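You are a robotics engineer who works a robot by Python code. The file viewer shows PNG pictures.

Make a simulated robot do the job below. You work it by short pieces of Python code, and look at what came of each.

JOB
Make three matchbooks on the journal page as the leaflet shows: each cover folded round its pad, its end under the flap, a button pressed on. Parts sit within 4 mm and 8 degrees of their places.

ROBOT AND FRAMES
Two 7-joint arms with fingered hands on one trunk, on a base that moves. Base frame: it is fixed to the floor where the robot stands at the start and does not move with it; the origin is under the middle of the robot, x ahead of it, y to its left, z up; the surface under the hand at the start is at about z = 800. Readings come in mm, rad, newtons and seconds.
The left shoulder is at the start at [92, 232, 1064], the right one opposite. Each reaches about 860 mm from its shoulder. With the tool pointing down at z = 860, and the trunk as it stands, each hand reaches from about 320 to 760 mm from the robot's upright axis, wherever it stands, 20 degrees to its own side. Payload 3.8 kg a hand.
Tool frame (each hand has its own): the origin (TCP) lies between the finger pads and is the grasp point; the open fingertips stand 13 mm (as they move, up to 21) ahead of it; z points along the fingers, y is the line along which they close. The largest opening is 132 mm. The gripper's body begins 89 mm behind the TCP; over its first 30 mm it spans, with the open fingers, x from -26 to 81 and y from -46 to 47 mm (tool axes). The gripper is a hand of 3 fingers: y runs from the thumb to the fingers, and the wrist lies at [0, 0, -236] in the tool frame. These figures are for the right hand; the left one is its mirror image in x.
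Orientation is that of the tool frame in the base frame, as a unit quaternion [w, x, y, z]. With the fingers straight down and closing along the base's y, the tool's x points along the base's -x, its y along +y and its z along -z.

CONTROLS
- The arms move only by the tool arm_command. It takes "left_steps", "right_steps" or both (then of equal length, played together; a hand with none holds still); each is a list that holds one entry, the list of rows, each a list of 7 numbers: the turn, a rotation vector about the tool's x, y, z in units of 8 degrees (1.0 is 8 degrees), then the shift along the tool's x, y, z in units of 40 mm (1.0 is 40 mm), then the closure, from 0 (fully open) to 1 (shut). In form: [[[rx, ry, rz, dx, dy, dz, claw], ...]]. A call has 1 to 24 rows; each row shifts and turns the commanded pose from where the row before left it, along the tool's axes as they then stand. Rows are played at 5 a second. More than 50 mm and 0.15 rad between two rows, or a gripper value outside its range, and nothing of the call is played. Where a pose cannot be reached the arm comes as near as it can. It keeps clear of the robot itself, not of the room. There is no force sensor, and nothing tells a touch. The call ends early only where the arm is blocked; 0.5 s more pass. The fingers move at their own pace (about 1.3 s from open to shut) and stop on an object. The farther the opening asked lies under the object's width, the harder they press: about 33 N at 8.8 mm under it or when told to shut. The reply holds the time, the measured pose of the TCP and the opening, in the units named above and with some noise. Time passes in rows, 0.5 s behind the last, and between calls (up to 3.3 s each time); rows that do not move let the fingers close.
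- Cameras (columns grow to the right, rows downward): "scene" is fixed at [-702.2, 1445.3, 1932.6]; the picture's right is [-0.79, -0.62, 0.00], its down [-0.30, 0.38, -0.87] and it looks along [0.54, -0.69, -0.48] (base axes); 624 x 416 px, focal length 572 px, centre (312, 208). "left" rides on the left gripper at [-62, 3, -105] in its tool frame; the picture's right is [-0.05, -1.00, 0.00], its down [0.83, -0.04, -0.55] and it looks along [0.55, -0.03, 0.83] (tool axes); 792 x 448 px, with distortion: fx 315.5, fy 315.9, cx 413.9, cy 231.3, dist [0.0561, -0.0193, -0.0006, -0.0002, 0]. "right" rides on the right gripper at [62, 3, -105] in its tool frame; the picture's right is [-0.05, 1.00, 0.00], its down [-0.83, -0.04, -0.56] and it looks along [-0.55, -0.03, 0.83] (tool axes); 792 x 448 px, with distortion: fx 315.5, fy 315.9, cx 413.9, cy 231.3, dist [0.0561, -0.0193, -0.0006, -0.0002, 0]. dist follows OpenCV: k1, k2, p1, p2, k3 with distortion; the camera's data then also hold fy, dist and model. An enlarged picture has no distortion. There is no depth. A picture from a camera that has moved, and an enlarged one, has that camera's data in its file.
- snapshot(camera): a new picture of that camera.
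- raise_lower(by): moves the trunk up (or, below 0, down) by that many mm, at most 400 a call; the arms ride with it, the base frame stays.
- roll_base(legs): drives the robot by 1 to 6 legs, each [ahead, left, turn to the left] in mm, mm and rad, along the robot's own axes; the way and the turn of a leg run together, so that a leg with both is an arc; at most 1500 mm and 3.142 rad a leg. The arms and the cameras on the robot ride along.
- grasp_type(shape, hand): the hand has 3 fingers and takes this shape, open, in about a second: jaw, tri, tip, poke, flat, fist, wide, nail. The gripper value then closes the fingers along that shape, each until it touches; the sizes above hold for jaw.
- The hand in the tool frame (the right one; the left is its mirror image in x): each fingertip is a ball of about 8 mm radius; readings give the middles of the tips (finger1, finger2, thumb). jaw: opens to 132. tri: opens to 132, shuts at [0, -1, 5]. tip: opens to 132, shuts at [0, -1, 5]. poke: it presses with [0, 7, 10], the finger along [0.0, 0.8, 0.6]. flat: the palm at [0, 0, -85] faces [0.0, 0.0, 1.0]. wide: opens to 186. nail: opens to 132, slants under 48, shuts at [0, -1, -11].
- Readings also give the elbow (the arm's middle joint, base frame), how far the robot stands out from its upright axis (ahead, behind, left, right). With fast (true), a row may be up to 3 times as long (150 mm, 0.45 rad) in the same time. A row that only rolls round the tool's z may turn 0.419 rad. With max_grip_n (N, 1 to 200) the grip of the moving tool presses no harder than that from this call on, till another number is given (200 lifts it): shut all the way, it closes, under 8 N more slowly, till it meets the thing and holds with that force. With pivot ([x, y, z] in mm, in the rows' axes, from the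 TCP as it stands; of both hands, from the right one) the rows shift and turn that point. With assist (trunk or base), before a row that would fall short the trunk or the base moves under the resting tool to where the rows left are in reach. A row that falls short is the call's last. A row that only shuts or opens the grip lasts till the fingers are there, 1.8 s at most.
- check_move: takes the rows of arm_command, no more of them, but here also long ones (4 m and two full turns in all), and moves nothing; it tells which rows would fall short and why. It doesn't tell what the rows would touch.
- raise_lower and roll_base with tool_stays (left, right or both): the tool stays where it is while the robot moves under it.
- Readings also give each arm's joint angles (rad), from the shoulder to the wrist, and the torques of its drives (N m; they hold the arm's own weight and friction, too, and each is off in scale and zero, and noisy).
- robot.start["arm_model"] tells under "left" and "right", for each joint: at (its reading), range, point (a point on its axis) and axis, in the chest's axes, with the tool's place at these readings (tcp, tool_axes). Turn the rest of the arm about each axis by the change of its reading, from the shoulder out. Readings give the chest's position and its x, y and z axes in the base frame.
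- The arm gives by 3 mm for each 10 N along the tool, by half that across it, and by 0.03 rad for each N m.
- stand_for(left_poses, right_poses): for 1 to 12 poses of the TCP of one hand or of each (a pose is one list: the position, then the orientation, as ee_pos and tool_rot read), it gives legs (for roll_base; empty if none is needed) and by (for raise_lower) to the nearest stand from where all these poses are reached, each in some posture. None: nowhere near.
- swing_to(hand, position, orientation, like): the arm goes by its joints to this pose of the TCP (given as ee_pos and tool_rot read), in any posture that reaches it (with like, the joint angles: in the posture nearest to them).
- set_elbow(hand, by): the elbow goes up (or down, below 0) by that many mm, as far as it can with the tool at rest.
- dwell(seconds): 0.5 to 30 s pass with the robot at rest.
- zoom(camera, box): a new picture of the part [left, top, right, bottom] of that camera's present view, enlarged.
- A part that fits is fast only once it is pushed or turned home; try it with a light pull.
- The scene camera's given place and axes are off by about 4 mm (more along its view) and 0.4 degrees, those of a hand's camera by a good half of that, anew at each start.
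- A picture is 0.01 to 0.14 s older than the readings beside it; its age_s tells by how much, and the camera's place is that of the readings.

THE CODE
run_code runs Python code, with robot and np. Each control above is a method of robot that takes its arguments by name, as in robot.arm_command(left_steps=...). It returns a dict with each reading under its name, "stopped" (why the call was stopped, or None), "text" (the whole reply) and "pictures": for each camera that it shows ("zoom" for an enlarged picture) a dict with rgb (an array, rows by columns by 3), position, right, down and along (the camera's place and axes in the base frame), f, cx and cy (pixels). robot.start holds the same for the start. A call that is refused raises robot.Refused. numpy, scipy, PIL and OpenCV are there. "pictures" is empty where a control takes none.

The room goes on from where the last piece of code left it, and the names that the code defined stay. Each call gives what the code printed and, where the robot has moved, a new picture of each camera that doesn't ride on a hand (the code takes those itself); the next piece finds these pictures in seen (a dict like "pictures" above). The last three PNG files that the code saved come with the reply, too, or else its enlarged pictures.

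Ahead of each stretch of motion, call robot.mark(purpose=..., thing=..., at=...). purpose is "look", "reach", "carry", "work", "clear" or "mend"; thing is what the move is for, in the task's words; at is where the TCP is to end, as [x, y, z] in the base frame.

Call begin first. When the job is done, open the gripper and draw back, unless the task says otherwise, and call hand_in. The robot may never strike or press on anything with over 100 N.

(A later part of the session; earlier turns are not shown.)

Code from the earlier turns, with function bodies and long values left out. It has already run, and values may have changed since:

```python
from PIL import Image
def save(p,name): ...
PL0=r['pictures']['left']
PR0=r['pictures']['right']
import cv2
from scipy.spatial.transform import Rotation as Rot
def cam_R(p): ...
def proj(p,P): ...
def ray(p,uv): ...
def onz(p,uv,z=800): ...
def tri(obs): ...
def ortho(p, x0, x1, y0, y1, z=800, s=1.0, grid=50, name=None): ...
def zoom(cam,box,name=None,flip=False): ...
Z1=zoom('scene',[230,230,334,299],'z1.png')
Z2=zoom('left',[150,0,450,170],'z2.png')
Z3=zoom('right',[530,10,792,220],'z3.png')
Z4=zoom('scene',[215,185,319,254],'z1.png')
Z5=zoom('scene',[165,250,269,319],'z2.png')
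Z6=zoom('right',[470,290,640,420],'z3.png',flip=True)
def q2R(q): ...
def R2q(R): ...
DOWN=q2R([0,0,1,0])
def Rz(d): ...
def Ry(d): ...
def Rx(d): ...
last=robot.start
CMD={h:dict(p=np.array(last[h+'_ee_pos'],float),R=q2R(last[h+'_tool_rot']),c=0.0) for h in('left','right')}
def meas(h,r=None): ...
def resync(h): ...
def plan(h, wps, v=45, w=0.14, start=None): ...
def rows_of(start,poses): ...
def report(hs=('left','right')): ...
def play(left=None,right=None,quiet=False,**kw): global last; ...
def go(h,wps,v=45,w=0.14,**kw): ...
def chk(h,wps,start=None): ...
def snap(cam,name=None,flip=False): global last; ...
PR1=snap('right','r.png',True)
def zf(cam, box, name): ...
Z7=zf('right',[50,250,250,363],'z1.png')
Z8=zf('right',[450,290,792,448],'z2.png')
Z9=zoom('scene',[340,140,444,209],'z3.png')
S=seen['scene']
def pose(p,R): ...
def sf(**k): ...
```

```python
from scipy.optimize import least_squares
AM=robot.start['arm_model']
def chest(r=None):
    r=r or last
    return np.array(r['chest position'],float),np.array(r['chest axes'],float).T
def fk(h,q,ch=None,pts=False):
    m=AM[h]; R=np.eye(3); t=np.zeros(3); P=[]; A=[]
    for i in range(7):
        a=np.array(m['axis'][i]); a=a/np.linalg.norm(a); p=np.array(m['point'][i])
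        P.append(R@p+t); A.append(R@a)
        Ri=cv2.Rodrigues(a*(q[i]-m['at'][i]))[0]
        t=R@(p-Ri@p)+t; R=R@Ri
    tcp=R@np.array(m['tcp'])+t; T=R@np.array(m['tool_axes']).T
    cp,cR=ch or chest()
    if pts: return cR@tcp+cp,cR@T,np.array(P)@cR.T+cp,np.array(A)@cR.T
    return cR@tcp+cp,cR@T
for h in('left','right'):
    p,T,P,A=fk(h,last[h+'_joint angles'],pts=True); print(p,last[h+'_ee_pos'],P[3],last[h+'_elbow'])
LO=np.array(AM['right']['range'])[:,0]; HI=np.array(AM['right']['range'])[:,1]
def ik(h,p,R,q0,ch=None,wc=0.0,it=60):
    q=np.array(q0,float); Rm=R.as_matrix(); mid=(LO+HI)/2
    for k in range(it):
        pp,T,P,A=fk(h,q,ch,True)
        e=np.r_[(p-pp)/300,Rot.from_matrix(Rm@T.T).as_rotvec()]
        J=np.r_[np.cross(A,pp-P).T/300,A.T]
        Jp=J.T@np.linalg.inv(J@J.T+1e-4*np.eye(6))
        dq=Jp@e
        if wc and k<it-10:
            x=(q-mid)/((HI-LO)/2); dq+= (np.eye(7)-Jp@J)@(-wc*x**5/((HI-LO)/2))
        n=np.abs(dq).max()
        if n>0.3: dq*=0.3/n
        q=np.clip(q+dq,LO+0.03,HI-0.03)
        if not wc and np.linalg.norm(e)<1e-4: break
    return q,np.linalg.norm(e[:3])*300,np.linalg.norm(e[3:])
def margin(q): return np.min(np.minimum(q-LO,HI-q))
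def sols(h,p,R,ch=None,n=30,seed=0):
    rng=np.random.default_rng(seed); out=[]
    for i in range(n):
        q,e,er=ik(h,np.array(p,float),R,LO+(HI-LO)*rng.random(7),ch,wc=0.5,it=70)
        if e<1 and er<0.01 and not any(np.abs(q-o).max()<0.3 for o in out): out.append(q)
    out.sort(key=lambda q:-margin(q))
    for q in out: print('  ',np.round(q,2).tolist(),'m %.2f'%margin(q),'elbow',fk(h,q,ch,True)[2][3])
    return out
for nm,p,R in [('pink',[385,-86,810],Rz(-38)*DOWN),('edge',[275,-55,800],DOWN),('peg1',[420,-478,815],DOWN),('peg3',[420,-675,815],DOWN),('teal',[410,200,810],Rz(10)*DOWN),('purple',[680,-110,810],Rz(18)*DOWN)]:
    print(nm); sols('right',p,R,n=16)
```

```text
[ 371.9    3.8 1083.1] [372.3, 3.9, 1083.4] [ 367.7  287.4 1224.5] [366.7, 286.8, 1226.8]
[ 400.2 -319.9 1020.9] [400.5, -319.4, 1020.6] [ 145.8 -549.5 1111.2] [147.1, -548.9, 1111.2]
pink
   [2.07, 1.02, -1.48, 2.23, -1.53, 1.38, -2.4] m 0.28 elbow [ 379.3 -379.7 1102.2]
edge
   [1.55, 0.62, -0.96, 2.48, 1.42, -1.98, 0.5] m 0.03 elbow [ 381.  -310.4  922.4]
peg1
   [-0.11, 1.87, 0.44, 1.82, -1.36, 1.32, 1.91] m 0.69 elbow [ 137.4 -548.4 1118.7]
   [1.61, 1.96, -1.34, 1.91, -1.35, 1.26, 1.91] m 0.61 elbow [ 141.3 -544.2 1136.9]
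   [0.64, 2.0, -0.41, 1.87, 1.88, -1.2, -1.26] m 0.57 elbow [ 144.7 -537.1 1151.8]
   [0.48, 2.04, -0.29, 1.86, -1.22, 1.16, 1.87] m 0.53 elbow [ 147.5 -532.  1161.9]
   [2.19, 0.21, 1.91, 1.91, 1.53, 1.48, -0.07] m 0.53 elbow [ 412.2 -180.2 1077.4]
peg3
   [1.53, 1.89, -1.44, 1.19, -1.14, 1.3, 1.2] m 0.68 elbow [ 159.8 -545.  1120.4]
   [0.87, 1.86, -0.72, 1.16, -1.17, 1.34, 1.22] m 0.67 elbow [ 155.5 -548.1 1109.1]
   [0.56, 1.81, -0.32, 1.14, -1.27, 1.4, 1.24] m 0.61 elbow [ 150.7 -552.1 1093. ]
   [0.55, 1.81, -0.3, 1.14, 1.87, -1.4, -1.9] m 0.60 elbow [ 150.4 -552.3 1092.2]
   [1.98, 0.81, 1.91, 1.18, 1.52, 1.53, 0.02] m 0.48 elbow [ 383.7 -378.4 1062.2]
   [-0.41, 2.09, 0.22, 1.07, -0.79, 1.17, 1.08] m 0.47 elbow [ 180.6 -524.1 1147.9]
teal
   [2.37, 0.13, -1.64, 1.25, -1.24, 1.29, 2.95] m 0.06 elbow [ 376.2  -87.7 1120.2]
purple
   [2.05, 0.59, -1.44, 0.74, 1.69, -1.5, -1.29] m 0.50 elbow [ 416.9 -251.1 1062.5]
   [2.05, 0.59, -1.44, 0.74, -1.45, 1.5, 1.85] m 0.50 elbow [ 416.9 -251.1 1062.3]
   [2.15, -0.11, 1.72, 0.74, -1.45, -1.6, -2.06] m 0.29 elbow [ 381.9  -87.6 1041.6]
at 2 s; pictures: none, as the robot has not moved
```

```python
cp0,cR0=chest()
def ch_at(dx,dy,dh=0):
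    b=np.array([2.2,3.6,0]); R=Rz(dh).as_matrix()
    return (R@(cp0-b)+b+np.array([dx,dy,0]),R@cR0)
T=[('pink',[385,-86,810],Rz(-38)*DOWN),('edge',[275,-55,800],Rz(-3)*DOWN),('peg1',[405,-478,815],DOWN),('purple',[670,-120,810],Rz(18)*DOWN),('peg2',[405,-567,815],DOWN),('teal',[410,200,810],Rz(10)*DOWN),('tealedge',[285,185,800],Rz(-3)*DOWN),('peg3',[405,-675,815],DOWN)]
for st in[(-70,0),(-80,70),(-110,40)]:
    ch=ch_at(*st); print(st); q=np.array([2.07,1.02,-1.48,2.23,1.61,-1.38,0.74])
    for nm,p,R in T:
        q,e,er=ik('right',np.array(p,float),R,q,ch,wc=0.5,it=100); print('  ',nm,np.round(q,2).tolist(),'m %.2f e %.0f'%(margin(q),e),fk('right',q,ch,True)[2][3])
ortho(Z2,280,470,0,270,z=798,s=4,grid=20,name='o1.png')
ortho(Z3,280,470,-200,100,z=798,s=4,grid=20,name='o2.png')
ortho(Z6,600,860,-220,20,z=798,s=3,grid=20,name='o3.png');
```

```text
(-70, 0)
   pink [2.06, 0.99, -1.49, 1.98, 1.65, -1.39, 0.52] m 0.54 e 0 [ 313.8 -371.9 1097.7]
   edge [2.09, 0.9, -1.51, 2.3, 1.58, -1.36, 0.33] m 0.22 e 0 [ 325.7 -343.  1098.6]
   peg1 [1.58, 1.79, -1.23, 1.7, 1.77, -1.35, -1.26] m 0.66 e 0 [ 118.7 -539.1 1111.8]
   purple [2.04, 0.44, -1.28, 0.36, 1.53, -1.56, -1.52] m 0.33 e 35 [ 346.  -204.8 1050.3]
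   peg2 [1.41, 1.8, -1.12, 1.43, 1.82, -1.36, -1.56] m 0.65 e 0 [ 112.2 -542.2 1106.4]
   teal [2.2, 0.07, -1.43, 0.93, 1.68, -1.49, -0.42] m 0.47 e 0 [ 308.4  -80.4 1068. ]
   tealedge [2.22, 0.17, -1.46, 1.5, 1.67, -1.41, 0.27] m 0.57 e 0 [ 321.1 -108.4 1081.6]
   peg3 [1.44, 1.68, -1.17, 0.91, 1.86, -1.44, -1.96] m 0.57 e 0 [ 142.5 -535.3 1082.4]
(-80, 70)
   pink [2.0, 1.19, -1.46, 2.02, 1.64, -1.39, 0.36] m 0.49 e 0 [ 270.3 -357.5 1097.1]
   edge [2.01, 1.15, -1.48, 2.39, 1.56, -1.37, 0.16] m 0.13 e 0 [ 277.3 -347.9 1096.3]
   peg1 [1.53, 1.78, -1.22, 1.46, 1.81, -1.36, -1.5] m 0.65 e 0 [ 111.3 -469.4 1106.4]
   purple [2.05, 0.41, -1.28, 0.09, 1.53, -1.56, -1.77] m 0.05 e 38 [ 335.1 -126.4 1051.8]
   peg2 [2.94, -0.37, -0.66, 0.06, 1.97, -1.98, -2.97] m 0.03 e 1032 [ 110.1  114.9 1204.7]
   teal [2.55, -0.36, 0.11, 0.06, 2.48, -1.98, -2.97] m 0.03 e 548 [ 194.3   91.6 1148.2]
   tealedge [2.21, -0.25, 1.18, 0.06, 2.83, -1.98, -2.89] m 0.03 e 484 [ 272.9   29.9 1064.7]
   peg3 [2.3, 1.19, 2.54, 0.41, 2.83, -1.56, -2.34] m 0.03 e 290 [ 239.8 -379.8 1141.4]
(-110, 40)
   pink [2.03, 1.07, -1.48, 1.87, 1.66, -1.4, 0.33] m 0.61 e 0 [ 262.4 -354.4 1094.6]
   edge [2.05, 1.05, -1.49, 2.24, 1.59, -1.37, 0.12] m 0.27 e 0 [ 265.9 -347.8 1096. ]
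   peg1 [1.62, 1.68, -1.26, 1.42, 1.77, -1.4, -1.43] m 0.61 e 0 [ 109.8 -490.2 1096.8]
   purple [2.07, 0.37, -1.32, 0.06, 1.56, -1.55, -1.74] m 0.03 e 70 [ 302.7 -140.  1051.3]
   peg2 [2.94, -0.37, -0.51, 0.06, 2.26, -1.98, -2.97] m 0.03 e 1058 [  80.1   83.  1208.5]
   teal [2.09, -0.37, 0.19, 0.36, 2.67, -1.86, -2.91] m 0.03 e 466 [ 207.7   38.3 1033.4]
   tealedge [2.25, -0.37, 1.46, 0.36, 2.83, -1.87, -2.64] m 0.03 e 490 [ 220.2   27.1 1056.6]
   peg3 [2.1, 1.22, 2.54, 0.1, 2.83, -1.68, -2.35] m 0.03 e 276 [ 203.  -427.8 1102.7]
at 2 s; pictures: o1.png, o2.png, o3.png
```

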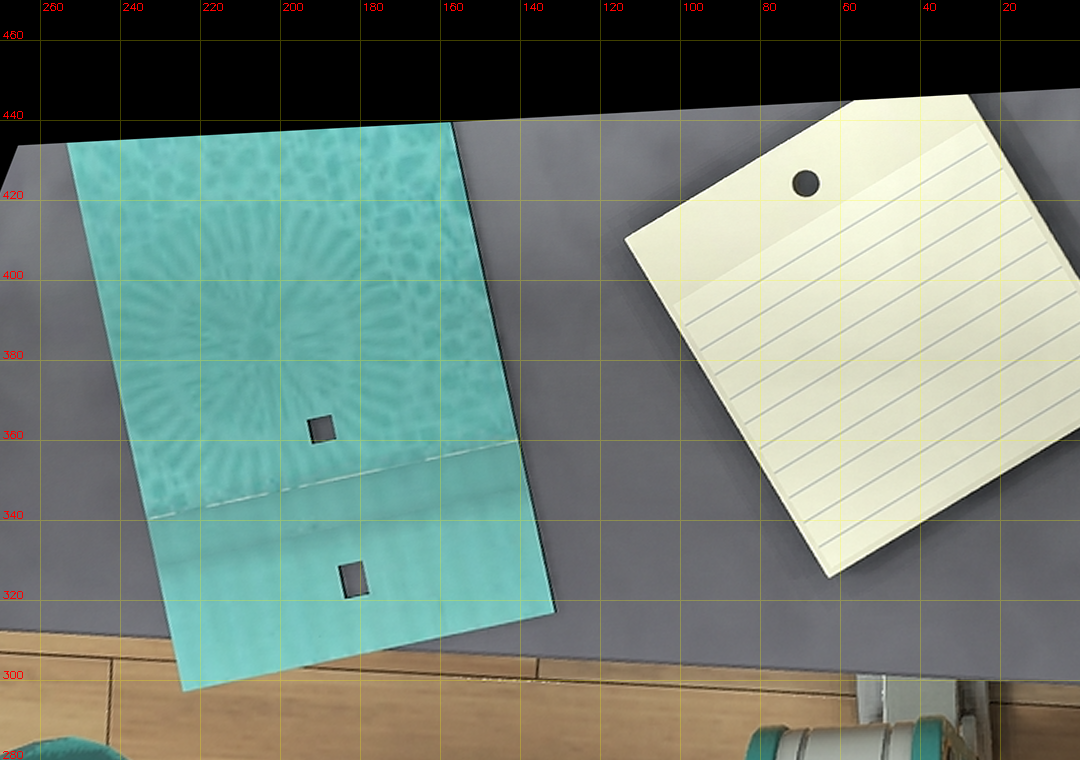

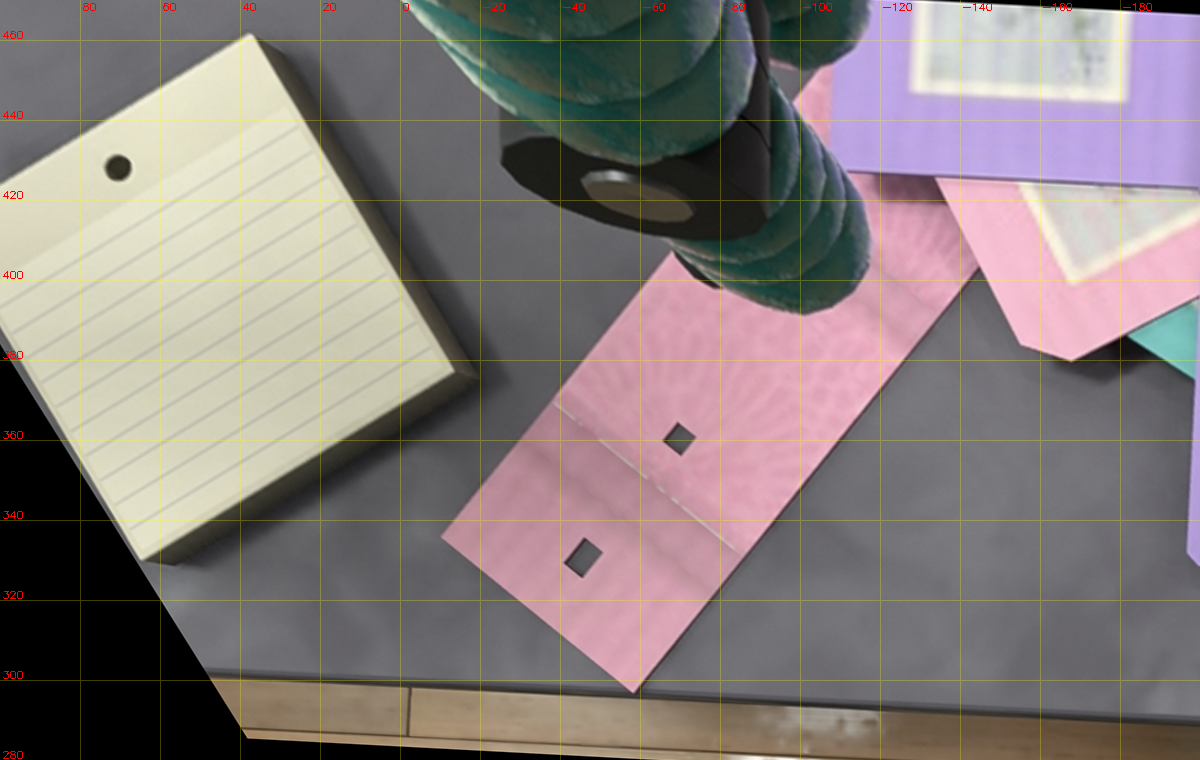

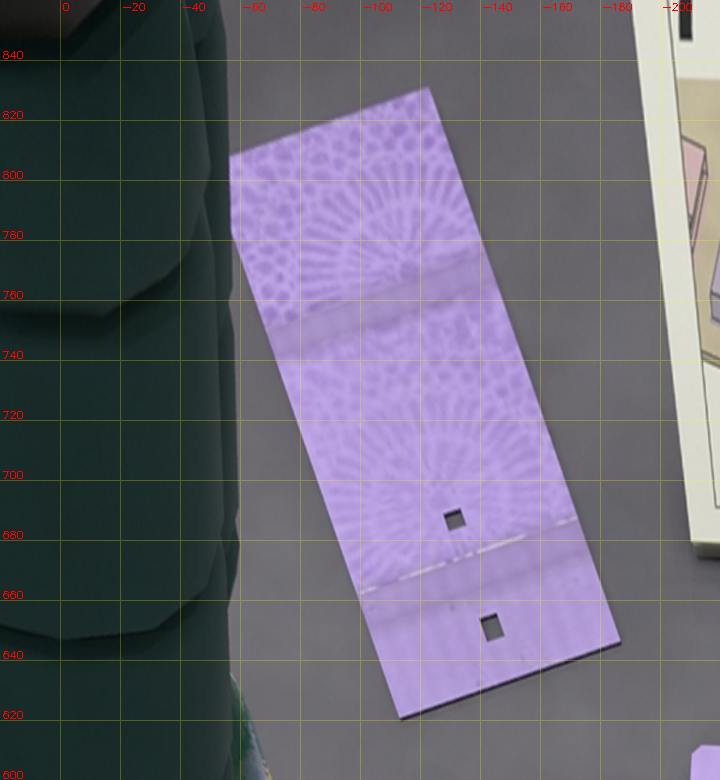

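```python
def base(legs,**kw):
    global last
    last=robot.roll_base(legs=legs,**kw)
    for h in('left','right'): resync(h)
    print('base',last['robot x, y, heading'],last['stopped'],'chest',last['chest position'],'out',last['stands out'])
robot.mark(purpose='reach',thing='pink cover',at=[385,-86,810])
base([[-72,0,0]])
robot.mark(purpose='clear',thing='left hand out of the way, towards the small pad',at=[430,430,990])
last=robot.grasp_type(shape='nail',hand='left'); print(last['left_fingertips'],last['left_opening'])
wp=[dict(p=[430,430,990],R=DOWN,c=0.68)]
t=chk('left',wp); print(t)
if 'every row' in t:
    go('left',wp); print(last['left_fingertips'])
    PL1=snap('left','l.png')
print(chk('right',[dict(p=[385,-86,900],R=Rz(-38)*DOWN)]))
```

```text
base [-69.6, 1.1, -0.004] None chest [-23.8, 0.2, 1049.4] out [460.0, 280.0, 349.0, 613.0]
[[-12.2, 73.7, 5.0], [11.9, 73.4, 5.0], [-0.1, -74.8, 4.1]] 132.0
every row is in reach
left fingertips at the last pose, as now bent (base frame): [[443.0, 504.0, 986.0], [419.0, 504.0, 986.0], [431.0, 355.0, 987.0]]
left p [429.9 431.7 990.4] err [-0.1  1.7  0.4] rot err [-0.1  0.   0. ] open 46.1 q [2.06, 1.68, -1.22, 1.55, -1.32, 1.83, -1.18] elbow [153.8, 515.6, 1144.4]
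t 6.7 stopped None base [-69.9, 1.1, -0.004] chest [-24.2, -0.6, 1049.3]
[[-12.5, 28.6, -11.1], [11.9, 28.8, -11.4], [0.4, -31.8, -11.8]]
right hand would fall short: row 1 (row 1: joint 2 at its end (1 is at the shoulder); short by 67.0 mm and 0.192 rad; another posture of the arm reaches the last pose; with assist the robot looks for a place from which the rows are in reach)
right fingertips at the last pose, as now bent (base frame): [[422.0, -20.0, 896.0], [440.0, -35.0, 896.0], [339.0, -145.0, 897.0]]
at 7 s; pictures: scene, l.png
```

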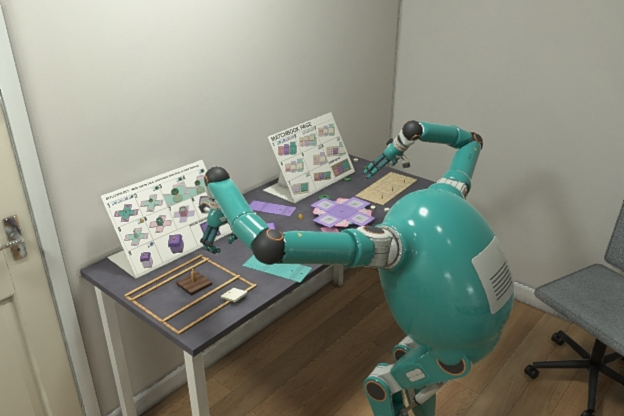

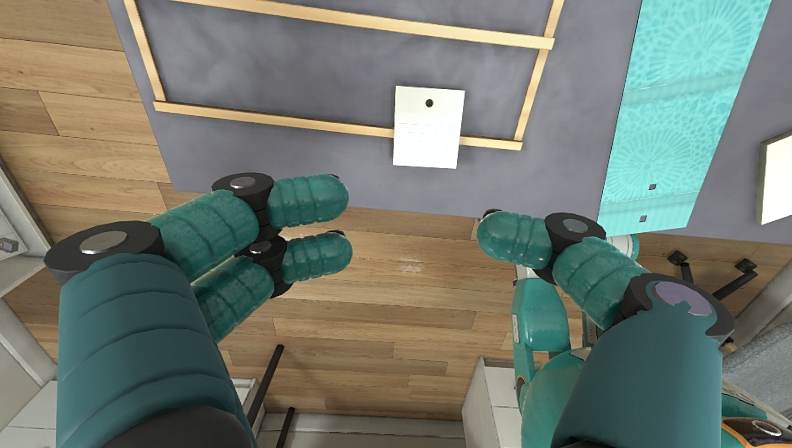

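```python
N1=zoom('left',[440,185,640,298],'z1.png');
N2=zoom('scene',[165,195,269,264],'z2.png');
N3=zoom('scene',[305,165,425,245],'z3.png');
```

```text
at 7 s; pictures: z1.png, z2.png, z3.png
```

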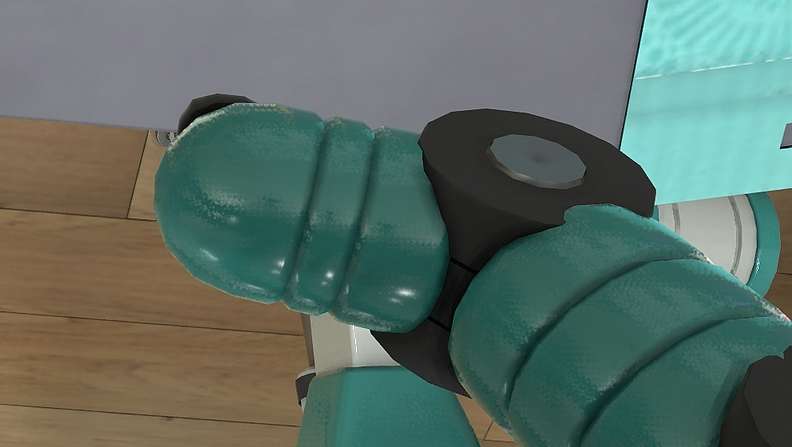

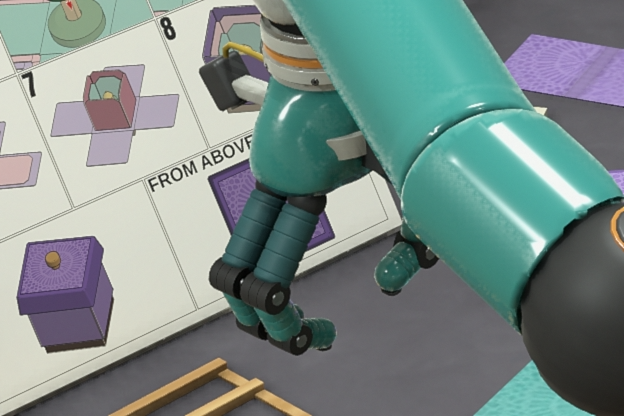

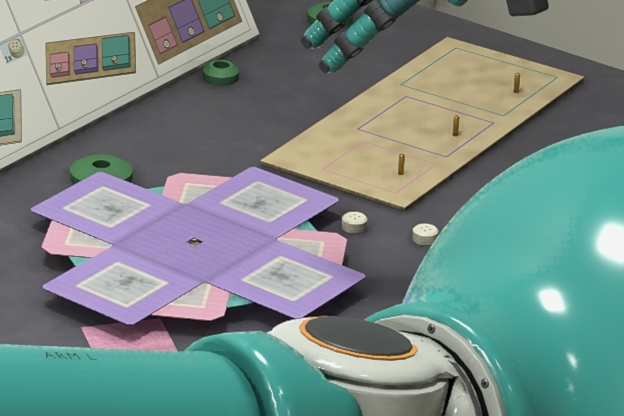

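```python
def tool_ray(p,uv,h,r=None):
    tp,tR=meas(h,r); o=tR.inv().apply(np.array(p['position'])-tp); d=tR.inv().apply(ray(p,uv)); return o,d
def on_tx(p,uv,h,x,r=None):
    o,d=tool_ray(p,uv,h,r); return o+d*(x-o[0])/d[0]
for x in(-10,-12,-14):
    print('distal cap',on_tx(N1,(537,157),'left',x),'mid cap',on_tx(PL1,(682,297),'left',x-2))
for uv in[(180,122),(192,100),(218,95),(250,98)]:
    print('nail',uv,on_tx(N1,uv,'left',-4),on_tx(N1,uv,'left',-6))
tp,tR=meas('left')
for f in last['left_fingertips']:
    print(proj(N1,tp+tR.apply(f)),proj(PL1,tp+tR.apply(f)))
N4=zoom('left',[270,160,402,235],'z1.png');
N5=zoom('scene',[195,222,245,255],'z2.png');
N6=zoom('left',[360,70,540,172],'z3.png');
```

```text
distal cap [-10.  -50.  -17.3] mid cap [-12.  -59.5 -50.5]
distal cap [-12.  -47.9 -20.6] mid cap [-14.  -57.  -52.6]
distal cap [-14.  -45.9 -23.9] mid cap [-16.  -54.5 -54.7]
nail (180, 122) [ -4.  -23.9  -4.2] [ -6.  -22.9  -7.6]
nail (192, 100) [ -4.  -25.8   0.1] [ -6.  -24.8  -3.5]
nail (218, 95) [ -4.  -28.6   1.3] [ -6.  -27.5  -2.3]
nail (250, 98) [ -4.  -31.7   1. ] [ -6.  -30.4  -2.6]
[-411.7   48. ] [333.6 197. ]
[-391.9  280.2] [338.7 255.9]
[273.7 211.7] [507.1 238.5]
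at 7 s; pictures: z1.png, z2.png, z3.png
```

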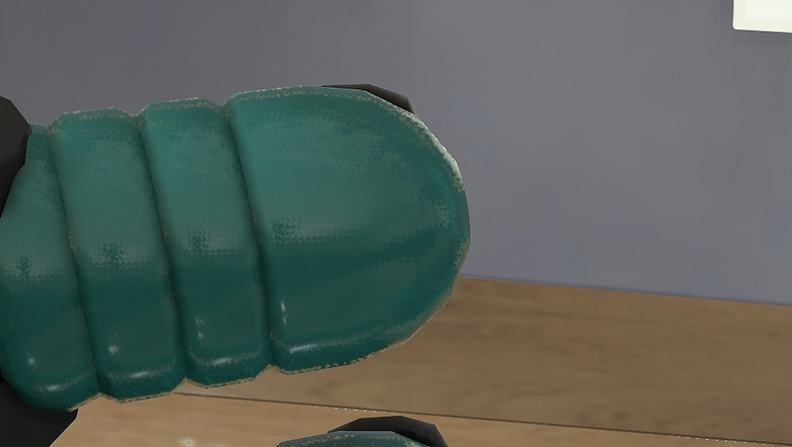

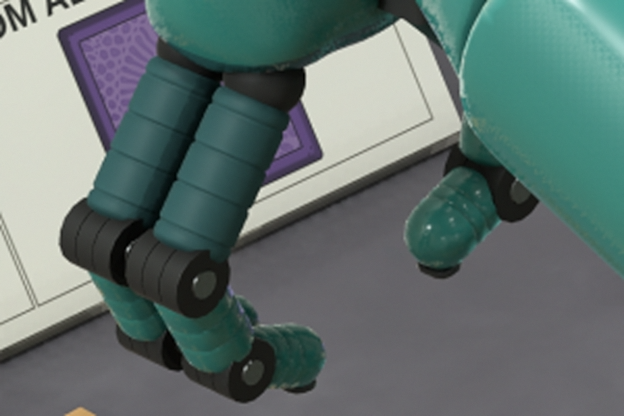

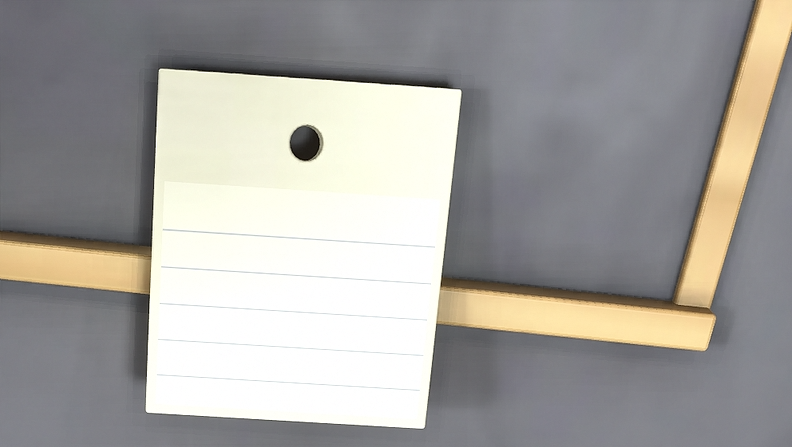

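```python
def swing(h,p,R,like=None):
    global last
    kw=dict(like=[float(x) for x in like]) if like is not None else {}
    last=robot.swing_to(hand=h,position=[float(x) for x in p],orientation=R2q(R),**kw)
    CMD[h]['p']=np.array(p,float); CMD[h]['R']=R; report([h])
SHOT={}
def shot(cam,key,name=None,flip=None,box=None):
    global last
    r=robot.snapshot(camera=cam) if box is None else robot.zoom(camera=cam,box=[int(b) for b in box])
    p=r['pictures'][cam if box is None else 'zoom']
    if cam in('left','right'):
        rr=r if (cam+'_ee_pos') in r else last
        p['tp'],p['tR']=meas(cam,rr)
    p['cam']=cam; SHOT[key]=p
    if flip is None: flip=(cam=='right')
    if name: Image.fromarray(p['rgb'][::-1,::-1] if flip else p['rgb']).save(name)
    return p
robot.mark(purpose='reach',thing='pink cover',at=[384.5,-90,811])
swing('right',[384.5,-90,890],Rz(-39.4)*DOWN,like=[2.06,0.99,-1.49,1.98,1.65,-1.39,0.52])
p=shot('right','pink_hover','r.png')
r=robot.snapshot(camera='right'); print(r.keys())
ortho(p,280,480,-220,40,z=798,s=4,grid=20,name='o1.png');
```

```text
right p [384.2 -89.1 890.2] err [-0.3  0.9  0.2] rot err [ 0.3  0.  -0.1] open 131.6 q [2.17, 1.04, -1.36, 1.96, 1.8, -1.54, 0.51] elbow [303.1, -378.0, 1130.6]
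t 10.8 stopped None base [-69.9, 1.1, -0.004] chest [-23.5, 0.5, 1047.3]
dict_keys(['stopped', 'text', 'taken', 'pictures'])
at 11 s; pictures: scene, r.png, o1.png
```

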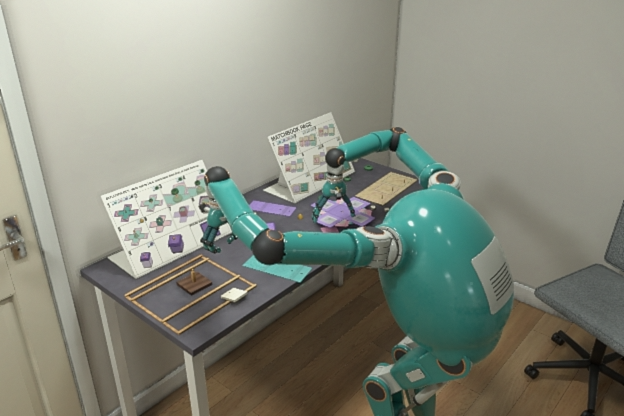

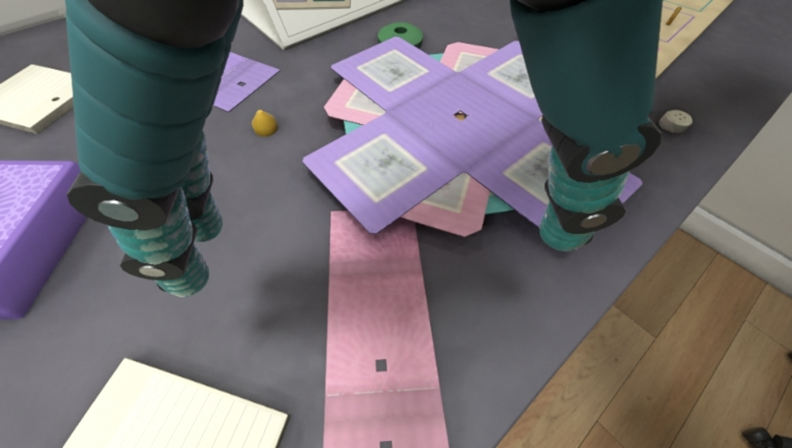

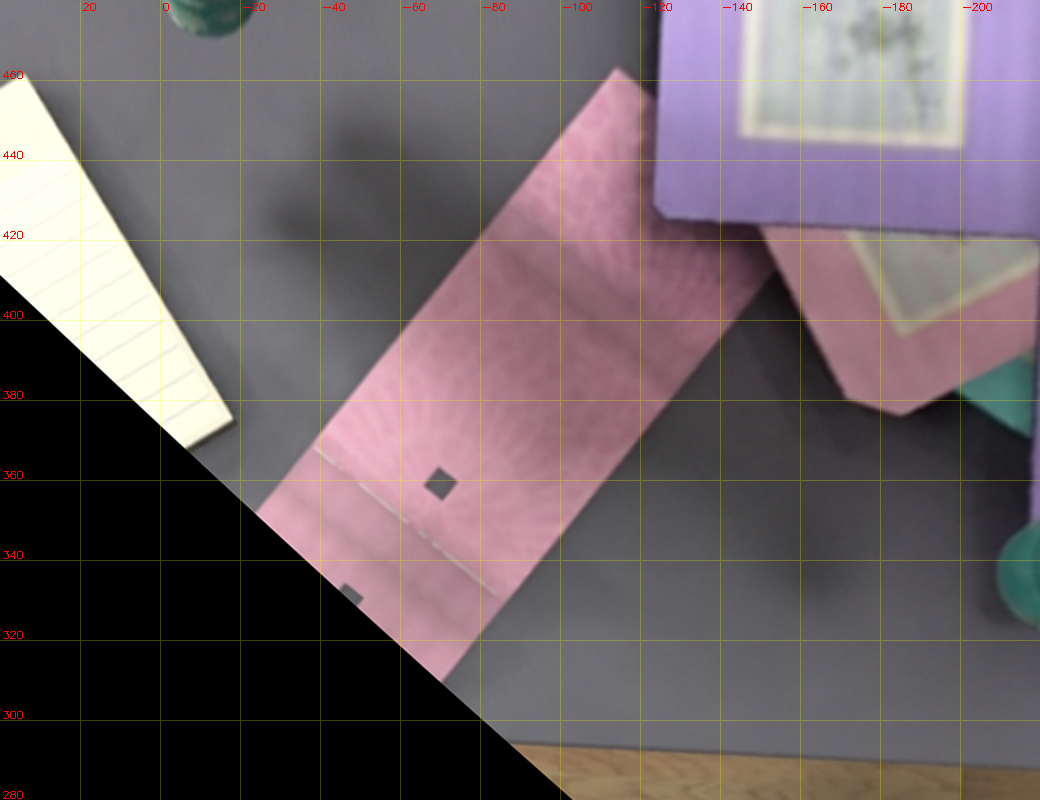

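```python
def shift_pp(p,d=-0.5):
    q=dict(p); q['cx']=p['cx']+d; q['cy']=p['cy']+d; return q
def patch(p,X,half=12,s=6):
    a=np.arange(-half*s,half*s+1)/s
    A,B=np.meshgrid(-a,-a,indexing='ij')
    P=np.stack([X[0]+A,X[1]+B,np.full_like(A,X[2])],-1)
    uv=proj(p,P).astype(np.float32)
    H,W=p['rgb'].shape[:2]
    ok=(uv[...,0]>0).all() and (uv[...,0]<W-1).all() and (uv[...,1]>0).all() and (uv[...,1]<H-1).all()
    g=cv2.cvtColor(p['rgb'],cv2.COLOR_RGB2GRAY).astype(np.float32)
    return cv2.remap(g,uv[...,0],uv[...,1],cv2.INTER_CUBIC),ok
def match(pref,p,X,half=8,search=8,s=6):
    a,ok1=patch(pref,X,half,s); b,ok2=patch(p,X,half+search,s)
    a=cv2.GaussianBlur(a,(0,0),s*0.4); b=cv2.GaussianBlur(b,(0,0),s*0.4)
    m=cv2.matchTemplate(b,a,cv2.TM_CCOEFF_NORMED); i,j=np.unravel_index(m.argmax(),m.shape)
    if i in(0,m.shape[0]-1) or j in(0,m.shape[1]-1): return None,0
    di=0.5*(m[i-1,j]-m[i+1,j])/(m[i-1,j]-2*m[i,j]+m[i+1,j]); dj=0.5*(m[i,j-1]-m[i,j+1])/(m[i,j-1]-2*m[i,j]+m[i,j+1])
    d=np.array([-(i+di-search*s)/s,-(j+dj-search*s)/s,0])
    return np.array(X)+d,m[i,j]
np.set_printoptions(precision=2,suppress=True,linewidth=170)
zz=shot('right','pink_hover_z',box=[330,30,500,126])
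for d in(0,-0.5):
    print(d,match(shift_pp(zz,d),shift_pp(SHOT['pink_hover'],d),[359,-70,798.]))
for d in(0,-0.5):
    print(d,match(shift_pp(Z3,d),shift_pp(PR0,d),[360,-70,798.]), match(shift_pp(Z2,d),shift_pp(PL0,d),[362,190,798.]), match(shift_pp(Z6,d),shift_pp(PR0,d),[686,-131,798.]))
```

```text
0 (array([358.74, -69.98, 798.  ]), np.float32(0.9900681))
-0.5 (array([359.04, -69.95, 798.  ]), np.float32(0.99055034))
0 (array([359.88, -70.16, 798.  ]), np.float32(0.9833078)) (array([362.23, 190.14, 798.  ]), np.float32(0.9790266)) (array([ 685.25, -131.45,  798.  ]), np.float32(0.9185857))
-0.5 (array([360.14, -69.83, 798.  ]), np.float32(0.9834312)) (array([361.94, 189.89, 798.  ]), np.float32(0.9786198)) (array([ 686.1 , -130.79,  798.  ]), np.float32(0.91859436))
at 11 s; pictures: 059_zoom.png
```

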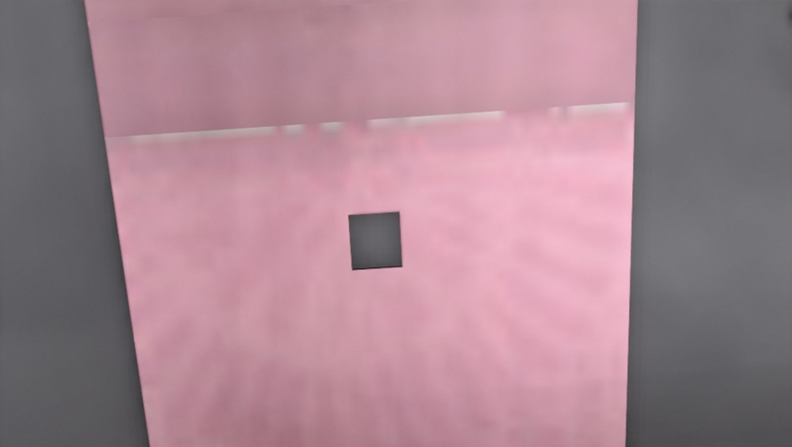

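```python
CAL={'left':np.zeros(6),'right':np.zeros(6),'scene':np.zeros(6)}
def fix(p,d=None):
    d=CAL[p['cam']] if d is None else d
    q=dict(p); Rc=cam_R(p); U,_,Vt=np.linalg.svd(Rc); Rc=U@Vt
    q['position']=np.array(p['position'],float)+d[:3]@Rc
    Rn=cv2.Rodrigues(np.radians(d[3:]))[0]@Rc
    q['right'],q['down'],q['along']=Rn; q['cx']=p['cx']-0.5; q['cy']=p['cy']-0.5
    return q
for k,p,c in [('PR0',PR0,'right'),('PR1',PR1,'right'),('Z3',Z3,'right'),('Z6',Z6,'right'),('Z7',Z7,'right'),('Z8',Z8,'right'),('PL0',PL0,'left'),('Z2',Z2,'left'),('PL1',PL1,'left'),('N6',N6,'left'),('Z1',Z1,'scene'),('Z4',Z4,'scene'),('Z5',Z5,'scene'),('N3',N3,'scene'),('Z9',Z9,'scene')]:
    p['cam']=c; SHOT[k]=p
shot('right','ph_purple',box=[792-300,448-130,792-180,448-40])
shot('right','ph_box',box=[792-560,448-240,792-290,448-20])
shot('right','ph_pink',box=[792-520,448-330,792-260,448-190])
shot('right','ph_btn',box=[792-760,448-150,792-620,448-0])
shot('left','l1_teal',box=[590,140,750,240])
ortho(fix(SHOT['ph_box']),380,640,-420,-100,z=812,s=3,grid=20,name='o1.png')
ortho(fix(PR0),300,640,-480,-100,z=812,s=2.5,grid=20,name='o2.png')
ortho(fix(PR1),400,700,-480,-100,z=812,s=2.5,grid=20,name='o3.png');
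```

```text
at 11 s; pictures: o1.png, o2.png, o3.png
```

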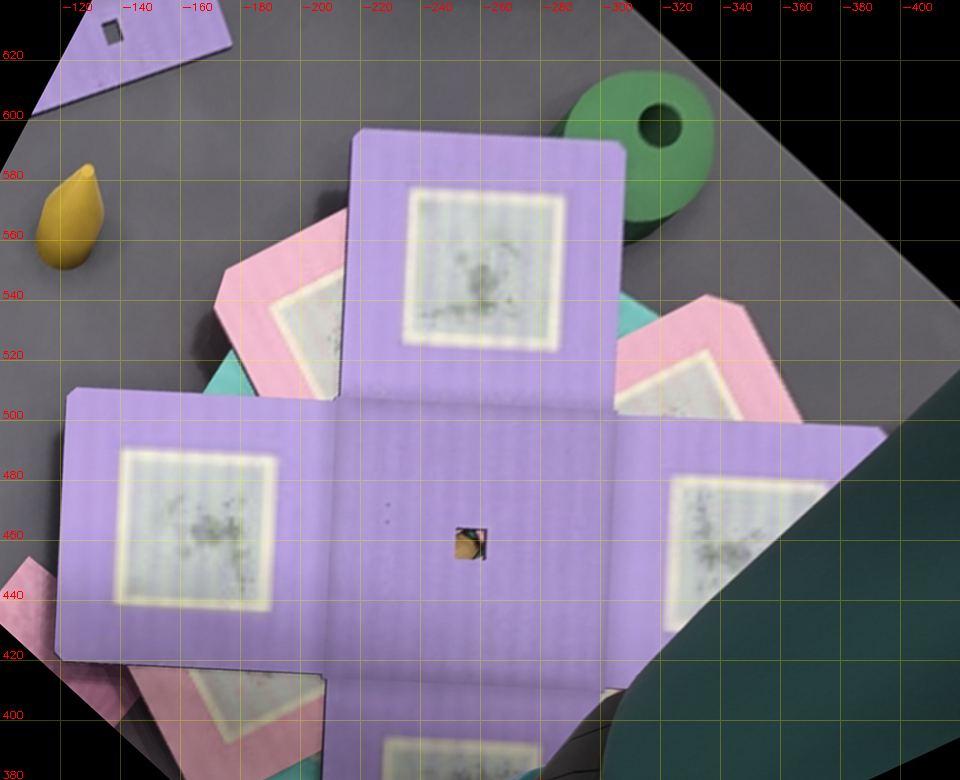

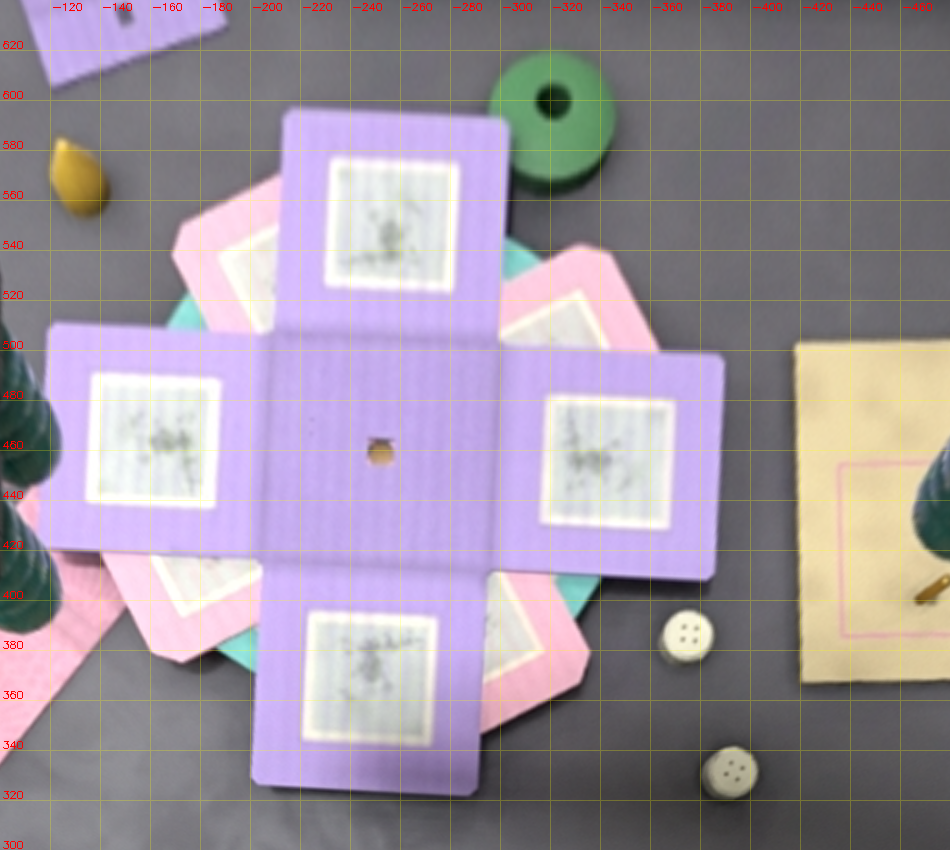

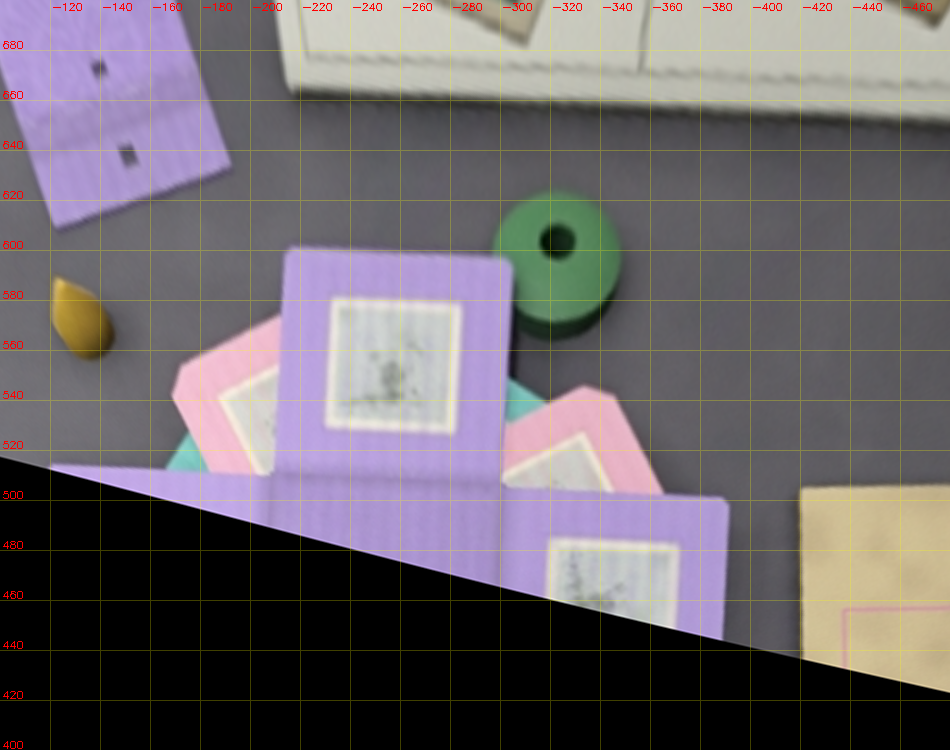

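```python
OBS=[]; PT={}; FLAT={}
def addpt(name,X,keys,half=8,search=8,flat=None,thr=0.8):
    ref=fix(SHOT[keys[0]]); X=np.array(X,float); PT[name]=X.copy()
    if flat: FLAT[name]=flat
    OBS[:]=[o for o in OBS if o[0]!=name]
    OBS.append((name,keys[0],proj(ref,X))); s=name+': '
    for k in keys[1:]:
        p=fix(SHOT[k]); Y,sc=match(ref,p,X,half,search)
        if Y is not None and sc>thr: OBS.append((name,k,proj(p,Y))); s+='%s %s %.2f | '%(k,np.round((Y-X)[:2],1),sc)
        else: s+='%s none | '%k
    print(s)
def addman(name,obs,flat=None):
    OBS[:]=[o for o in OBS if o[0]!=name]
    X,res=tri([(fix(SHOT[k]),uv) for k,uv in obs]); PT[name]=X
    if flat: FLAT[name]=flat
    for k,uv in obs: OBS.append((name,k,np.array(uv,float)))
    print(name,X,np.round(res,2))
addpt('pk_hole',[359,-70,798],['pink_hover_z','Z3','PL0'],flat='card')
addpt('pk_slot',[330.5,-46,798],['Z3','PL0'],flat='card')
addpt('pk_c1',[336,-11,798],['Z3','Z2'],flat='card',half=5)
addpt('pu_hole',[686,-131,798],['Z6','Z7','ph_purple'],flat='card')
addpt('pu_slot',[651,-143,798],['Z6','Z7','ph_purple'],flat='card')
addpt('pu_c1',[621,-113,798],['Z6','Z7','ph_purple'],flat='card')
addpt('pu_c2',[645,-186,798],['Z6','Z7','ph_purple'],flat='card')
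addpt('te_hole',[362,190,798],['Z2','l1_teal'],flat='card')
addpt('te_slot',[325,182,798],['Z2','l1_teal'],flat='card')
for nm,X in [('b1',(576,-232)),('b2',(574,-283)),('b3',(525,-230)),('b4',(524,-281))]:
    addpt(nm,[X[0],X[1],816],['PR0','ph_box','PR1'])
for nm,X in [('b5',(488,-137)),('b6',(486,-188)),('b7',(437,-135)),('b8',(435,-186)),('b9',(393,-223))]:
    addpt(nm,[X[0],X[1],816],['PR0','ph_box','PL0'])
addpt('b10',[479,-318,816],['PR0','ph_box','PR1'])
addpt('b11',[341,-221,816],['PR0','PL0'])
addpt('b12',[340,-272,816],['PR0','PL0'])
addpt('lp_c',[374,-9,807],['Z3','Z2','pink_hover'],half=5)
addpt('lp_h',[424,68,807],['Z3','Z2'])
addpt('pg_c1',[510,-423,801],['PR0','Z8'],flat='page',half=6)
```

```text
pk_hole: Z3 [1.1 0.7] 0.96 | PL0 [-0.7  3.6] 0.96 | 
pk_slot: PL0 [-2.  3.] 0.99 | 
pk_c1: Z2 [-1.8  3.3] 0.99 | 
pu_hole: Z7 [5.4 0. ] 1.00 | ph_purple none | 
pu_slot: Z7 [ 5. -0.] 1.00 | ph_purple [ 0.4 -0.6] 0.99 | 
pu_c1: Z7 [4.6 0.3] 0.99 | ph_purple [ 0.4 -0.6] 0.98 | 
pu_c2: Z7 [ 4.8 -0.4] 0.99 | ph_purple [ 0.2 -0.7] 0.99 | 
te_hole: l1_teal [-1.4 -3.5] 0.96 | 
te_slot: l1_teal [-1.4 -3.4] 0.95 | 
b1: ph_box [-0.8  0.4] 0.99 | PR1 [ 3.6 -0.7] 1.00 | 
b2: ph_box [-1.   0.5] 0.99 | PR1 [ 3.6 -1.1] 1.00 | 
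b3: ph_box [-0.6  0.3] 0.99 | PR1 [ 3.3 -0.6] 1.00 | 
b4: ph_box [-0.8  0.3] 0.99 | PR1 [ 3.2 -1. ] 1.00 | 
b5: ph_box [-0.7  0.4] 0.99 | PL0 none | 
b6: ph_box [-0.7  0.4] 0.98 | PL0 none | 
b7: ph_box [-0.3  0.4] 0.94 | PL0 [-0.6  3.7] 0.99 | 
b8: ph_box [-0.3 -0. ] 0.95 | PL0 [-0.9  3.5] 0.99 | 
b9: ph_box [-0.8 -0.2] 0.95 | PL0 [-1.2  3.3] 1.00 | 
b10: ph_box [-1.  0.] 1.00 | PR1 [ 2.5 -1.2] 1.00 | 
b11: PL0 [-1.5  3.4] 0.99 | 
b12: PL0 [-1.5  3.3] 0.99 | 
lp_c: Z2 [0.8 3.7] 0.97 | pink_hover [ 1.2 -1.1] 0.97 | 
lp_h: Z2 [0.4 6.6] 0.99 | 
pg_c1: Z8 [ 2.4 -2.3] 0.98 |
at 11 s; pictures: none, as the robot has not moved
```

```python
PDEL={}
def posekey(p): return (p['cam'],)+tuple(np.round(p['position'],1))
def ba(verbose=True,sp=0.2,sr=0.04,extra=None):
    names=sorted(set(o[0] for o in OBS)); planes=sorted(set(FLAT[n] for n in names if n in FLAT))
    pks=sorted(set(posekey(SHOT[o[1]]) for o in OBS if SHOT[o[1]]['cam']!='scene'))
    cams=['left','right','scene']
    x0=np.r_[np.concatenate([CAL[c] for c in cams]),np.concatenate([PT[n] for n in names]),[np.mean([PT[n][2] for n in names if FLAT.get(n)==pl]) for pl in planes],np.zeros(6*len(pks))]
    i1=18; i2=i1+3*len(names); i3=i2+len(planes)
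    bykey={}
    for n,k,uv in OBS: bykey.setdefault(k,[]).append((names.index(n),uv))
    def f(x,det=False):
        r=[]; X=x[i1:i2].reshape(-1,3); D=[]
        for k,l in bykey.items():
            p=SHOT[k]; c=p['cam']; d=x[cams.index(c)*6:cams.index(c)*6+6].copy()
            if c!='scene': j=pks.index(posekey(p)); d=d+x[i3+6*j:i3+6*j+6]
            q=fix(p,d); idx=[a for a,b in l]
            e=(proj(q,X[idx])-np.array([b for a,b in l]))
            sig=0.25 if p['f']<600 else 0.6
            r.append(e.ravel()/sig); D+= [(names[a],k,ee) for a,ee in zip(idx,e)]
        if det: return D
        r.append(x[0:12]/np.tile([2.3]*3+[0.25]*3,2)); r.append(x[12:18]/np.array([4,4,8,.4,.4,.4]))
        r.append(np.array([(X[i][2]-x[i2+planes.index(FLAT[n])])/0.1 for i,n in enumerate(names) if n in FLAT]))
        r.append(x[i3:]/np.tile([sp]*3+[sr]*3,len(pks)))
        if extra: r.append(extra(x[:18]))
        return np.concatenate(r)
    s=least_squares(f,x0,loss='soft_l1',f_scale=2.0,x_scale=1.0)
    cov=np.linalg.pinv(s.jac.T@s.jac); sd=np.sqrt(np.diag(cov))
    for i,c in enumerate(cams): CAL[c]=s.x[6*i:6*i+6].copy(); print(c,CAL[c],'+-',sd[6*i:6*i+6])
    for i,n in enumerate(names): PT[n]=s.x[i1+3*i:i1+3*i+3].copy()
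    for i,pl in enumerate(planes): print('plane',pl,round(s.x[i2+i],2),'+-',round(sd[i2+i],2))
    for j,k in enumerate(pks): PDEL[k]=s.x[i3+6*j:i3+6*j+6]
    print('cost',s.cost,'n',len(s.fun)-len(x0))
    if verbose:
        for k in pks: print(k[0],np.array(k[1:]),PDEL[k])
        for n,k,e in f(s.x,True):
            if np.abs(e).max()>1.2: print('  res',n,k,e)
    return s
s=ba()
for n in PT: print(n,PT[n])
```

```text
left [ 0.96  0.65 -0.48  0.   -0.15  0.03] +- [1.2  1.26 0.98 0.17 0.16 0.08]
right [ 1.51 -0.77 -3.62  0.16 -0.05 -0.07] +- [0.73 0.79 0.67 0.08 0.08 0.09]
scene [ 0.  0.  0. -0. -0.  0.] +- [4.  4.  8.  0.4 0.4 0.4]
plane card 801.45 +- 0.93
plane page 791.85 +- 18.91
cost 30.672802082639826 n 58
left [ 434.8    7.6 1187.8] [ 0.01  0.04 -0.    0.01 -0.   -0.01]
left [ 492.4  436.7 1097. ] [-0.   -0.04 -0.   -0.01  0.    0.01]
right [ 271.9 -283.  1105.3] [-0.05  0.03 -0.03  0.05  0.02 -0.02]
right [ 291.7 -298.  1071.6] [ 0.07 -0.05 -0.01 -0.03 -0.03  0.01]
right [337.9 -48.4 996.4] [-0.02  0.01  0.02 -0.02  0.01  0.01]
  res lp_c Z3 [-1.87  4.15]
  res lp_c Z2 [0.86 1.37]
pk_hole [358.53 -67.26 801.41]
pk_slot [329.18 -44.48 801.46]
pk_c1 [334.74  -9.46 801.46]
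pu_hole [ 686.25 -129.06  801.45]
pu_slot [ 650.93 -141.1   801.45]
pu_c1 [ 620.82 -111.    801.44]
pu_c2 [ 644.77 -184.23  801.44]
te_hole [361.91 186.69 801.45]
te_slot [325.21 178.72 801.45]
b1 [ 576.09 -230.12  818.27]
b2 [ 573.95 -281.36  818.31]
b3 [ 524.8  -228.04  818.21]
b4 [ 523.61 -279.3   818.31]
b5 [ 487.75 -134.53  818.  ]
b6 [ 485.71 -185.8   817.97]
b7 [ 436.48 -132.49  818.15]
b8 [ 434.28 -183.76  818.28]
b9 [ 391.91 -221.02  818.26]
b10 [ 477.94 -316.35  818.47]
b11 [ 339.81 -218.98  818.15]
b12 [ 338.82 -270.13  817.9 ]
lp_c [374.53  -7.45 810.67]
lp_h [424.07  72.71 808.12]
pg_c1 [ 518.29 -427.19  791.85]
at 11 s; pictures: none, as the robot has not moved
```

```python
Rp=Rz(-38.6)*DOWN
go('right',[dict(p=[384.3,-88.5,830],R=Rp,c=0.8,n=6),dict(p=[384.3,-88.5,819],n=2)])
print(last['right_fingertips'],last['right_joint torques'])
p=shot('right','pink_h2','r.png')
ortho(fix(p),280,480,-220,40,z=801.3,s=4,grid=20,name='o1.png');
```

```text
right p [384.3 -88.4 819.4] err [0.  0.1 0.4] rot err [ 0.    0.   -0.19] open 33.1 q [2.04, 1.0, -1.41, 1.98, 1.65, -1.45, 0.53] elbow [311.8, -375.9, 1090.3]
t 12.9 stopped None base [-69.9, 1.1, -0.004] chest [-23.5, 0.6, 1047.3]
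[[12.0, 20.9, 5.9], [-12.7, 20.9, 4.8], [0.2, -27.2, 3.7]] [19.24, 3.29, 7.59, -0.61, 0.0, 0.0, 0.09]
at 13 s; pictures: scene, r.png, o1.png
```

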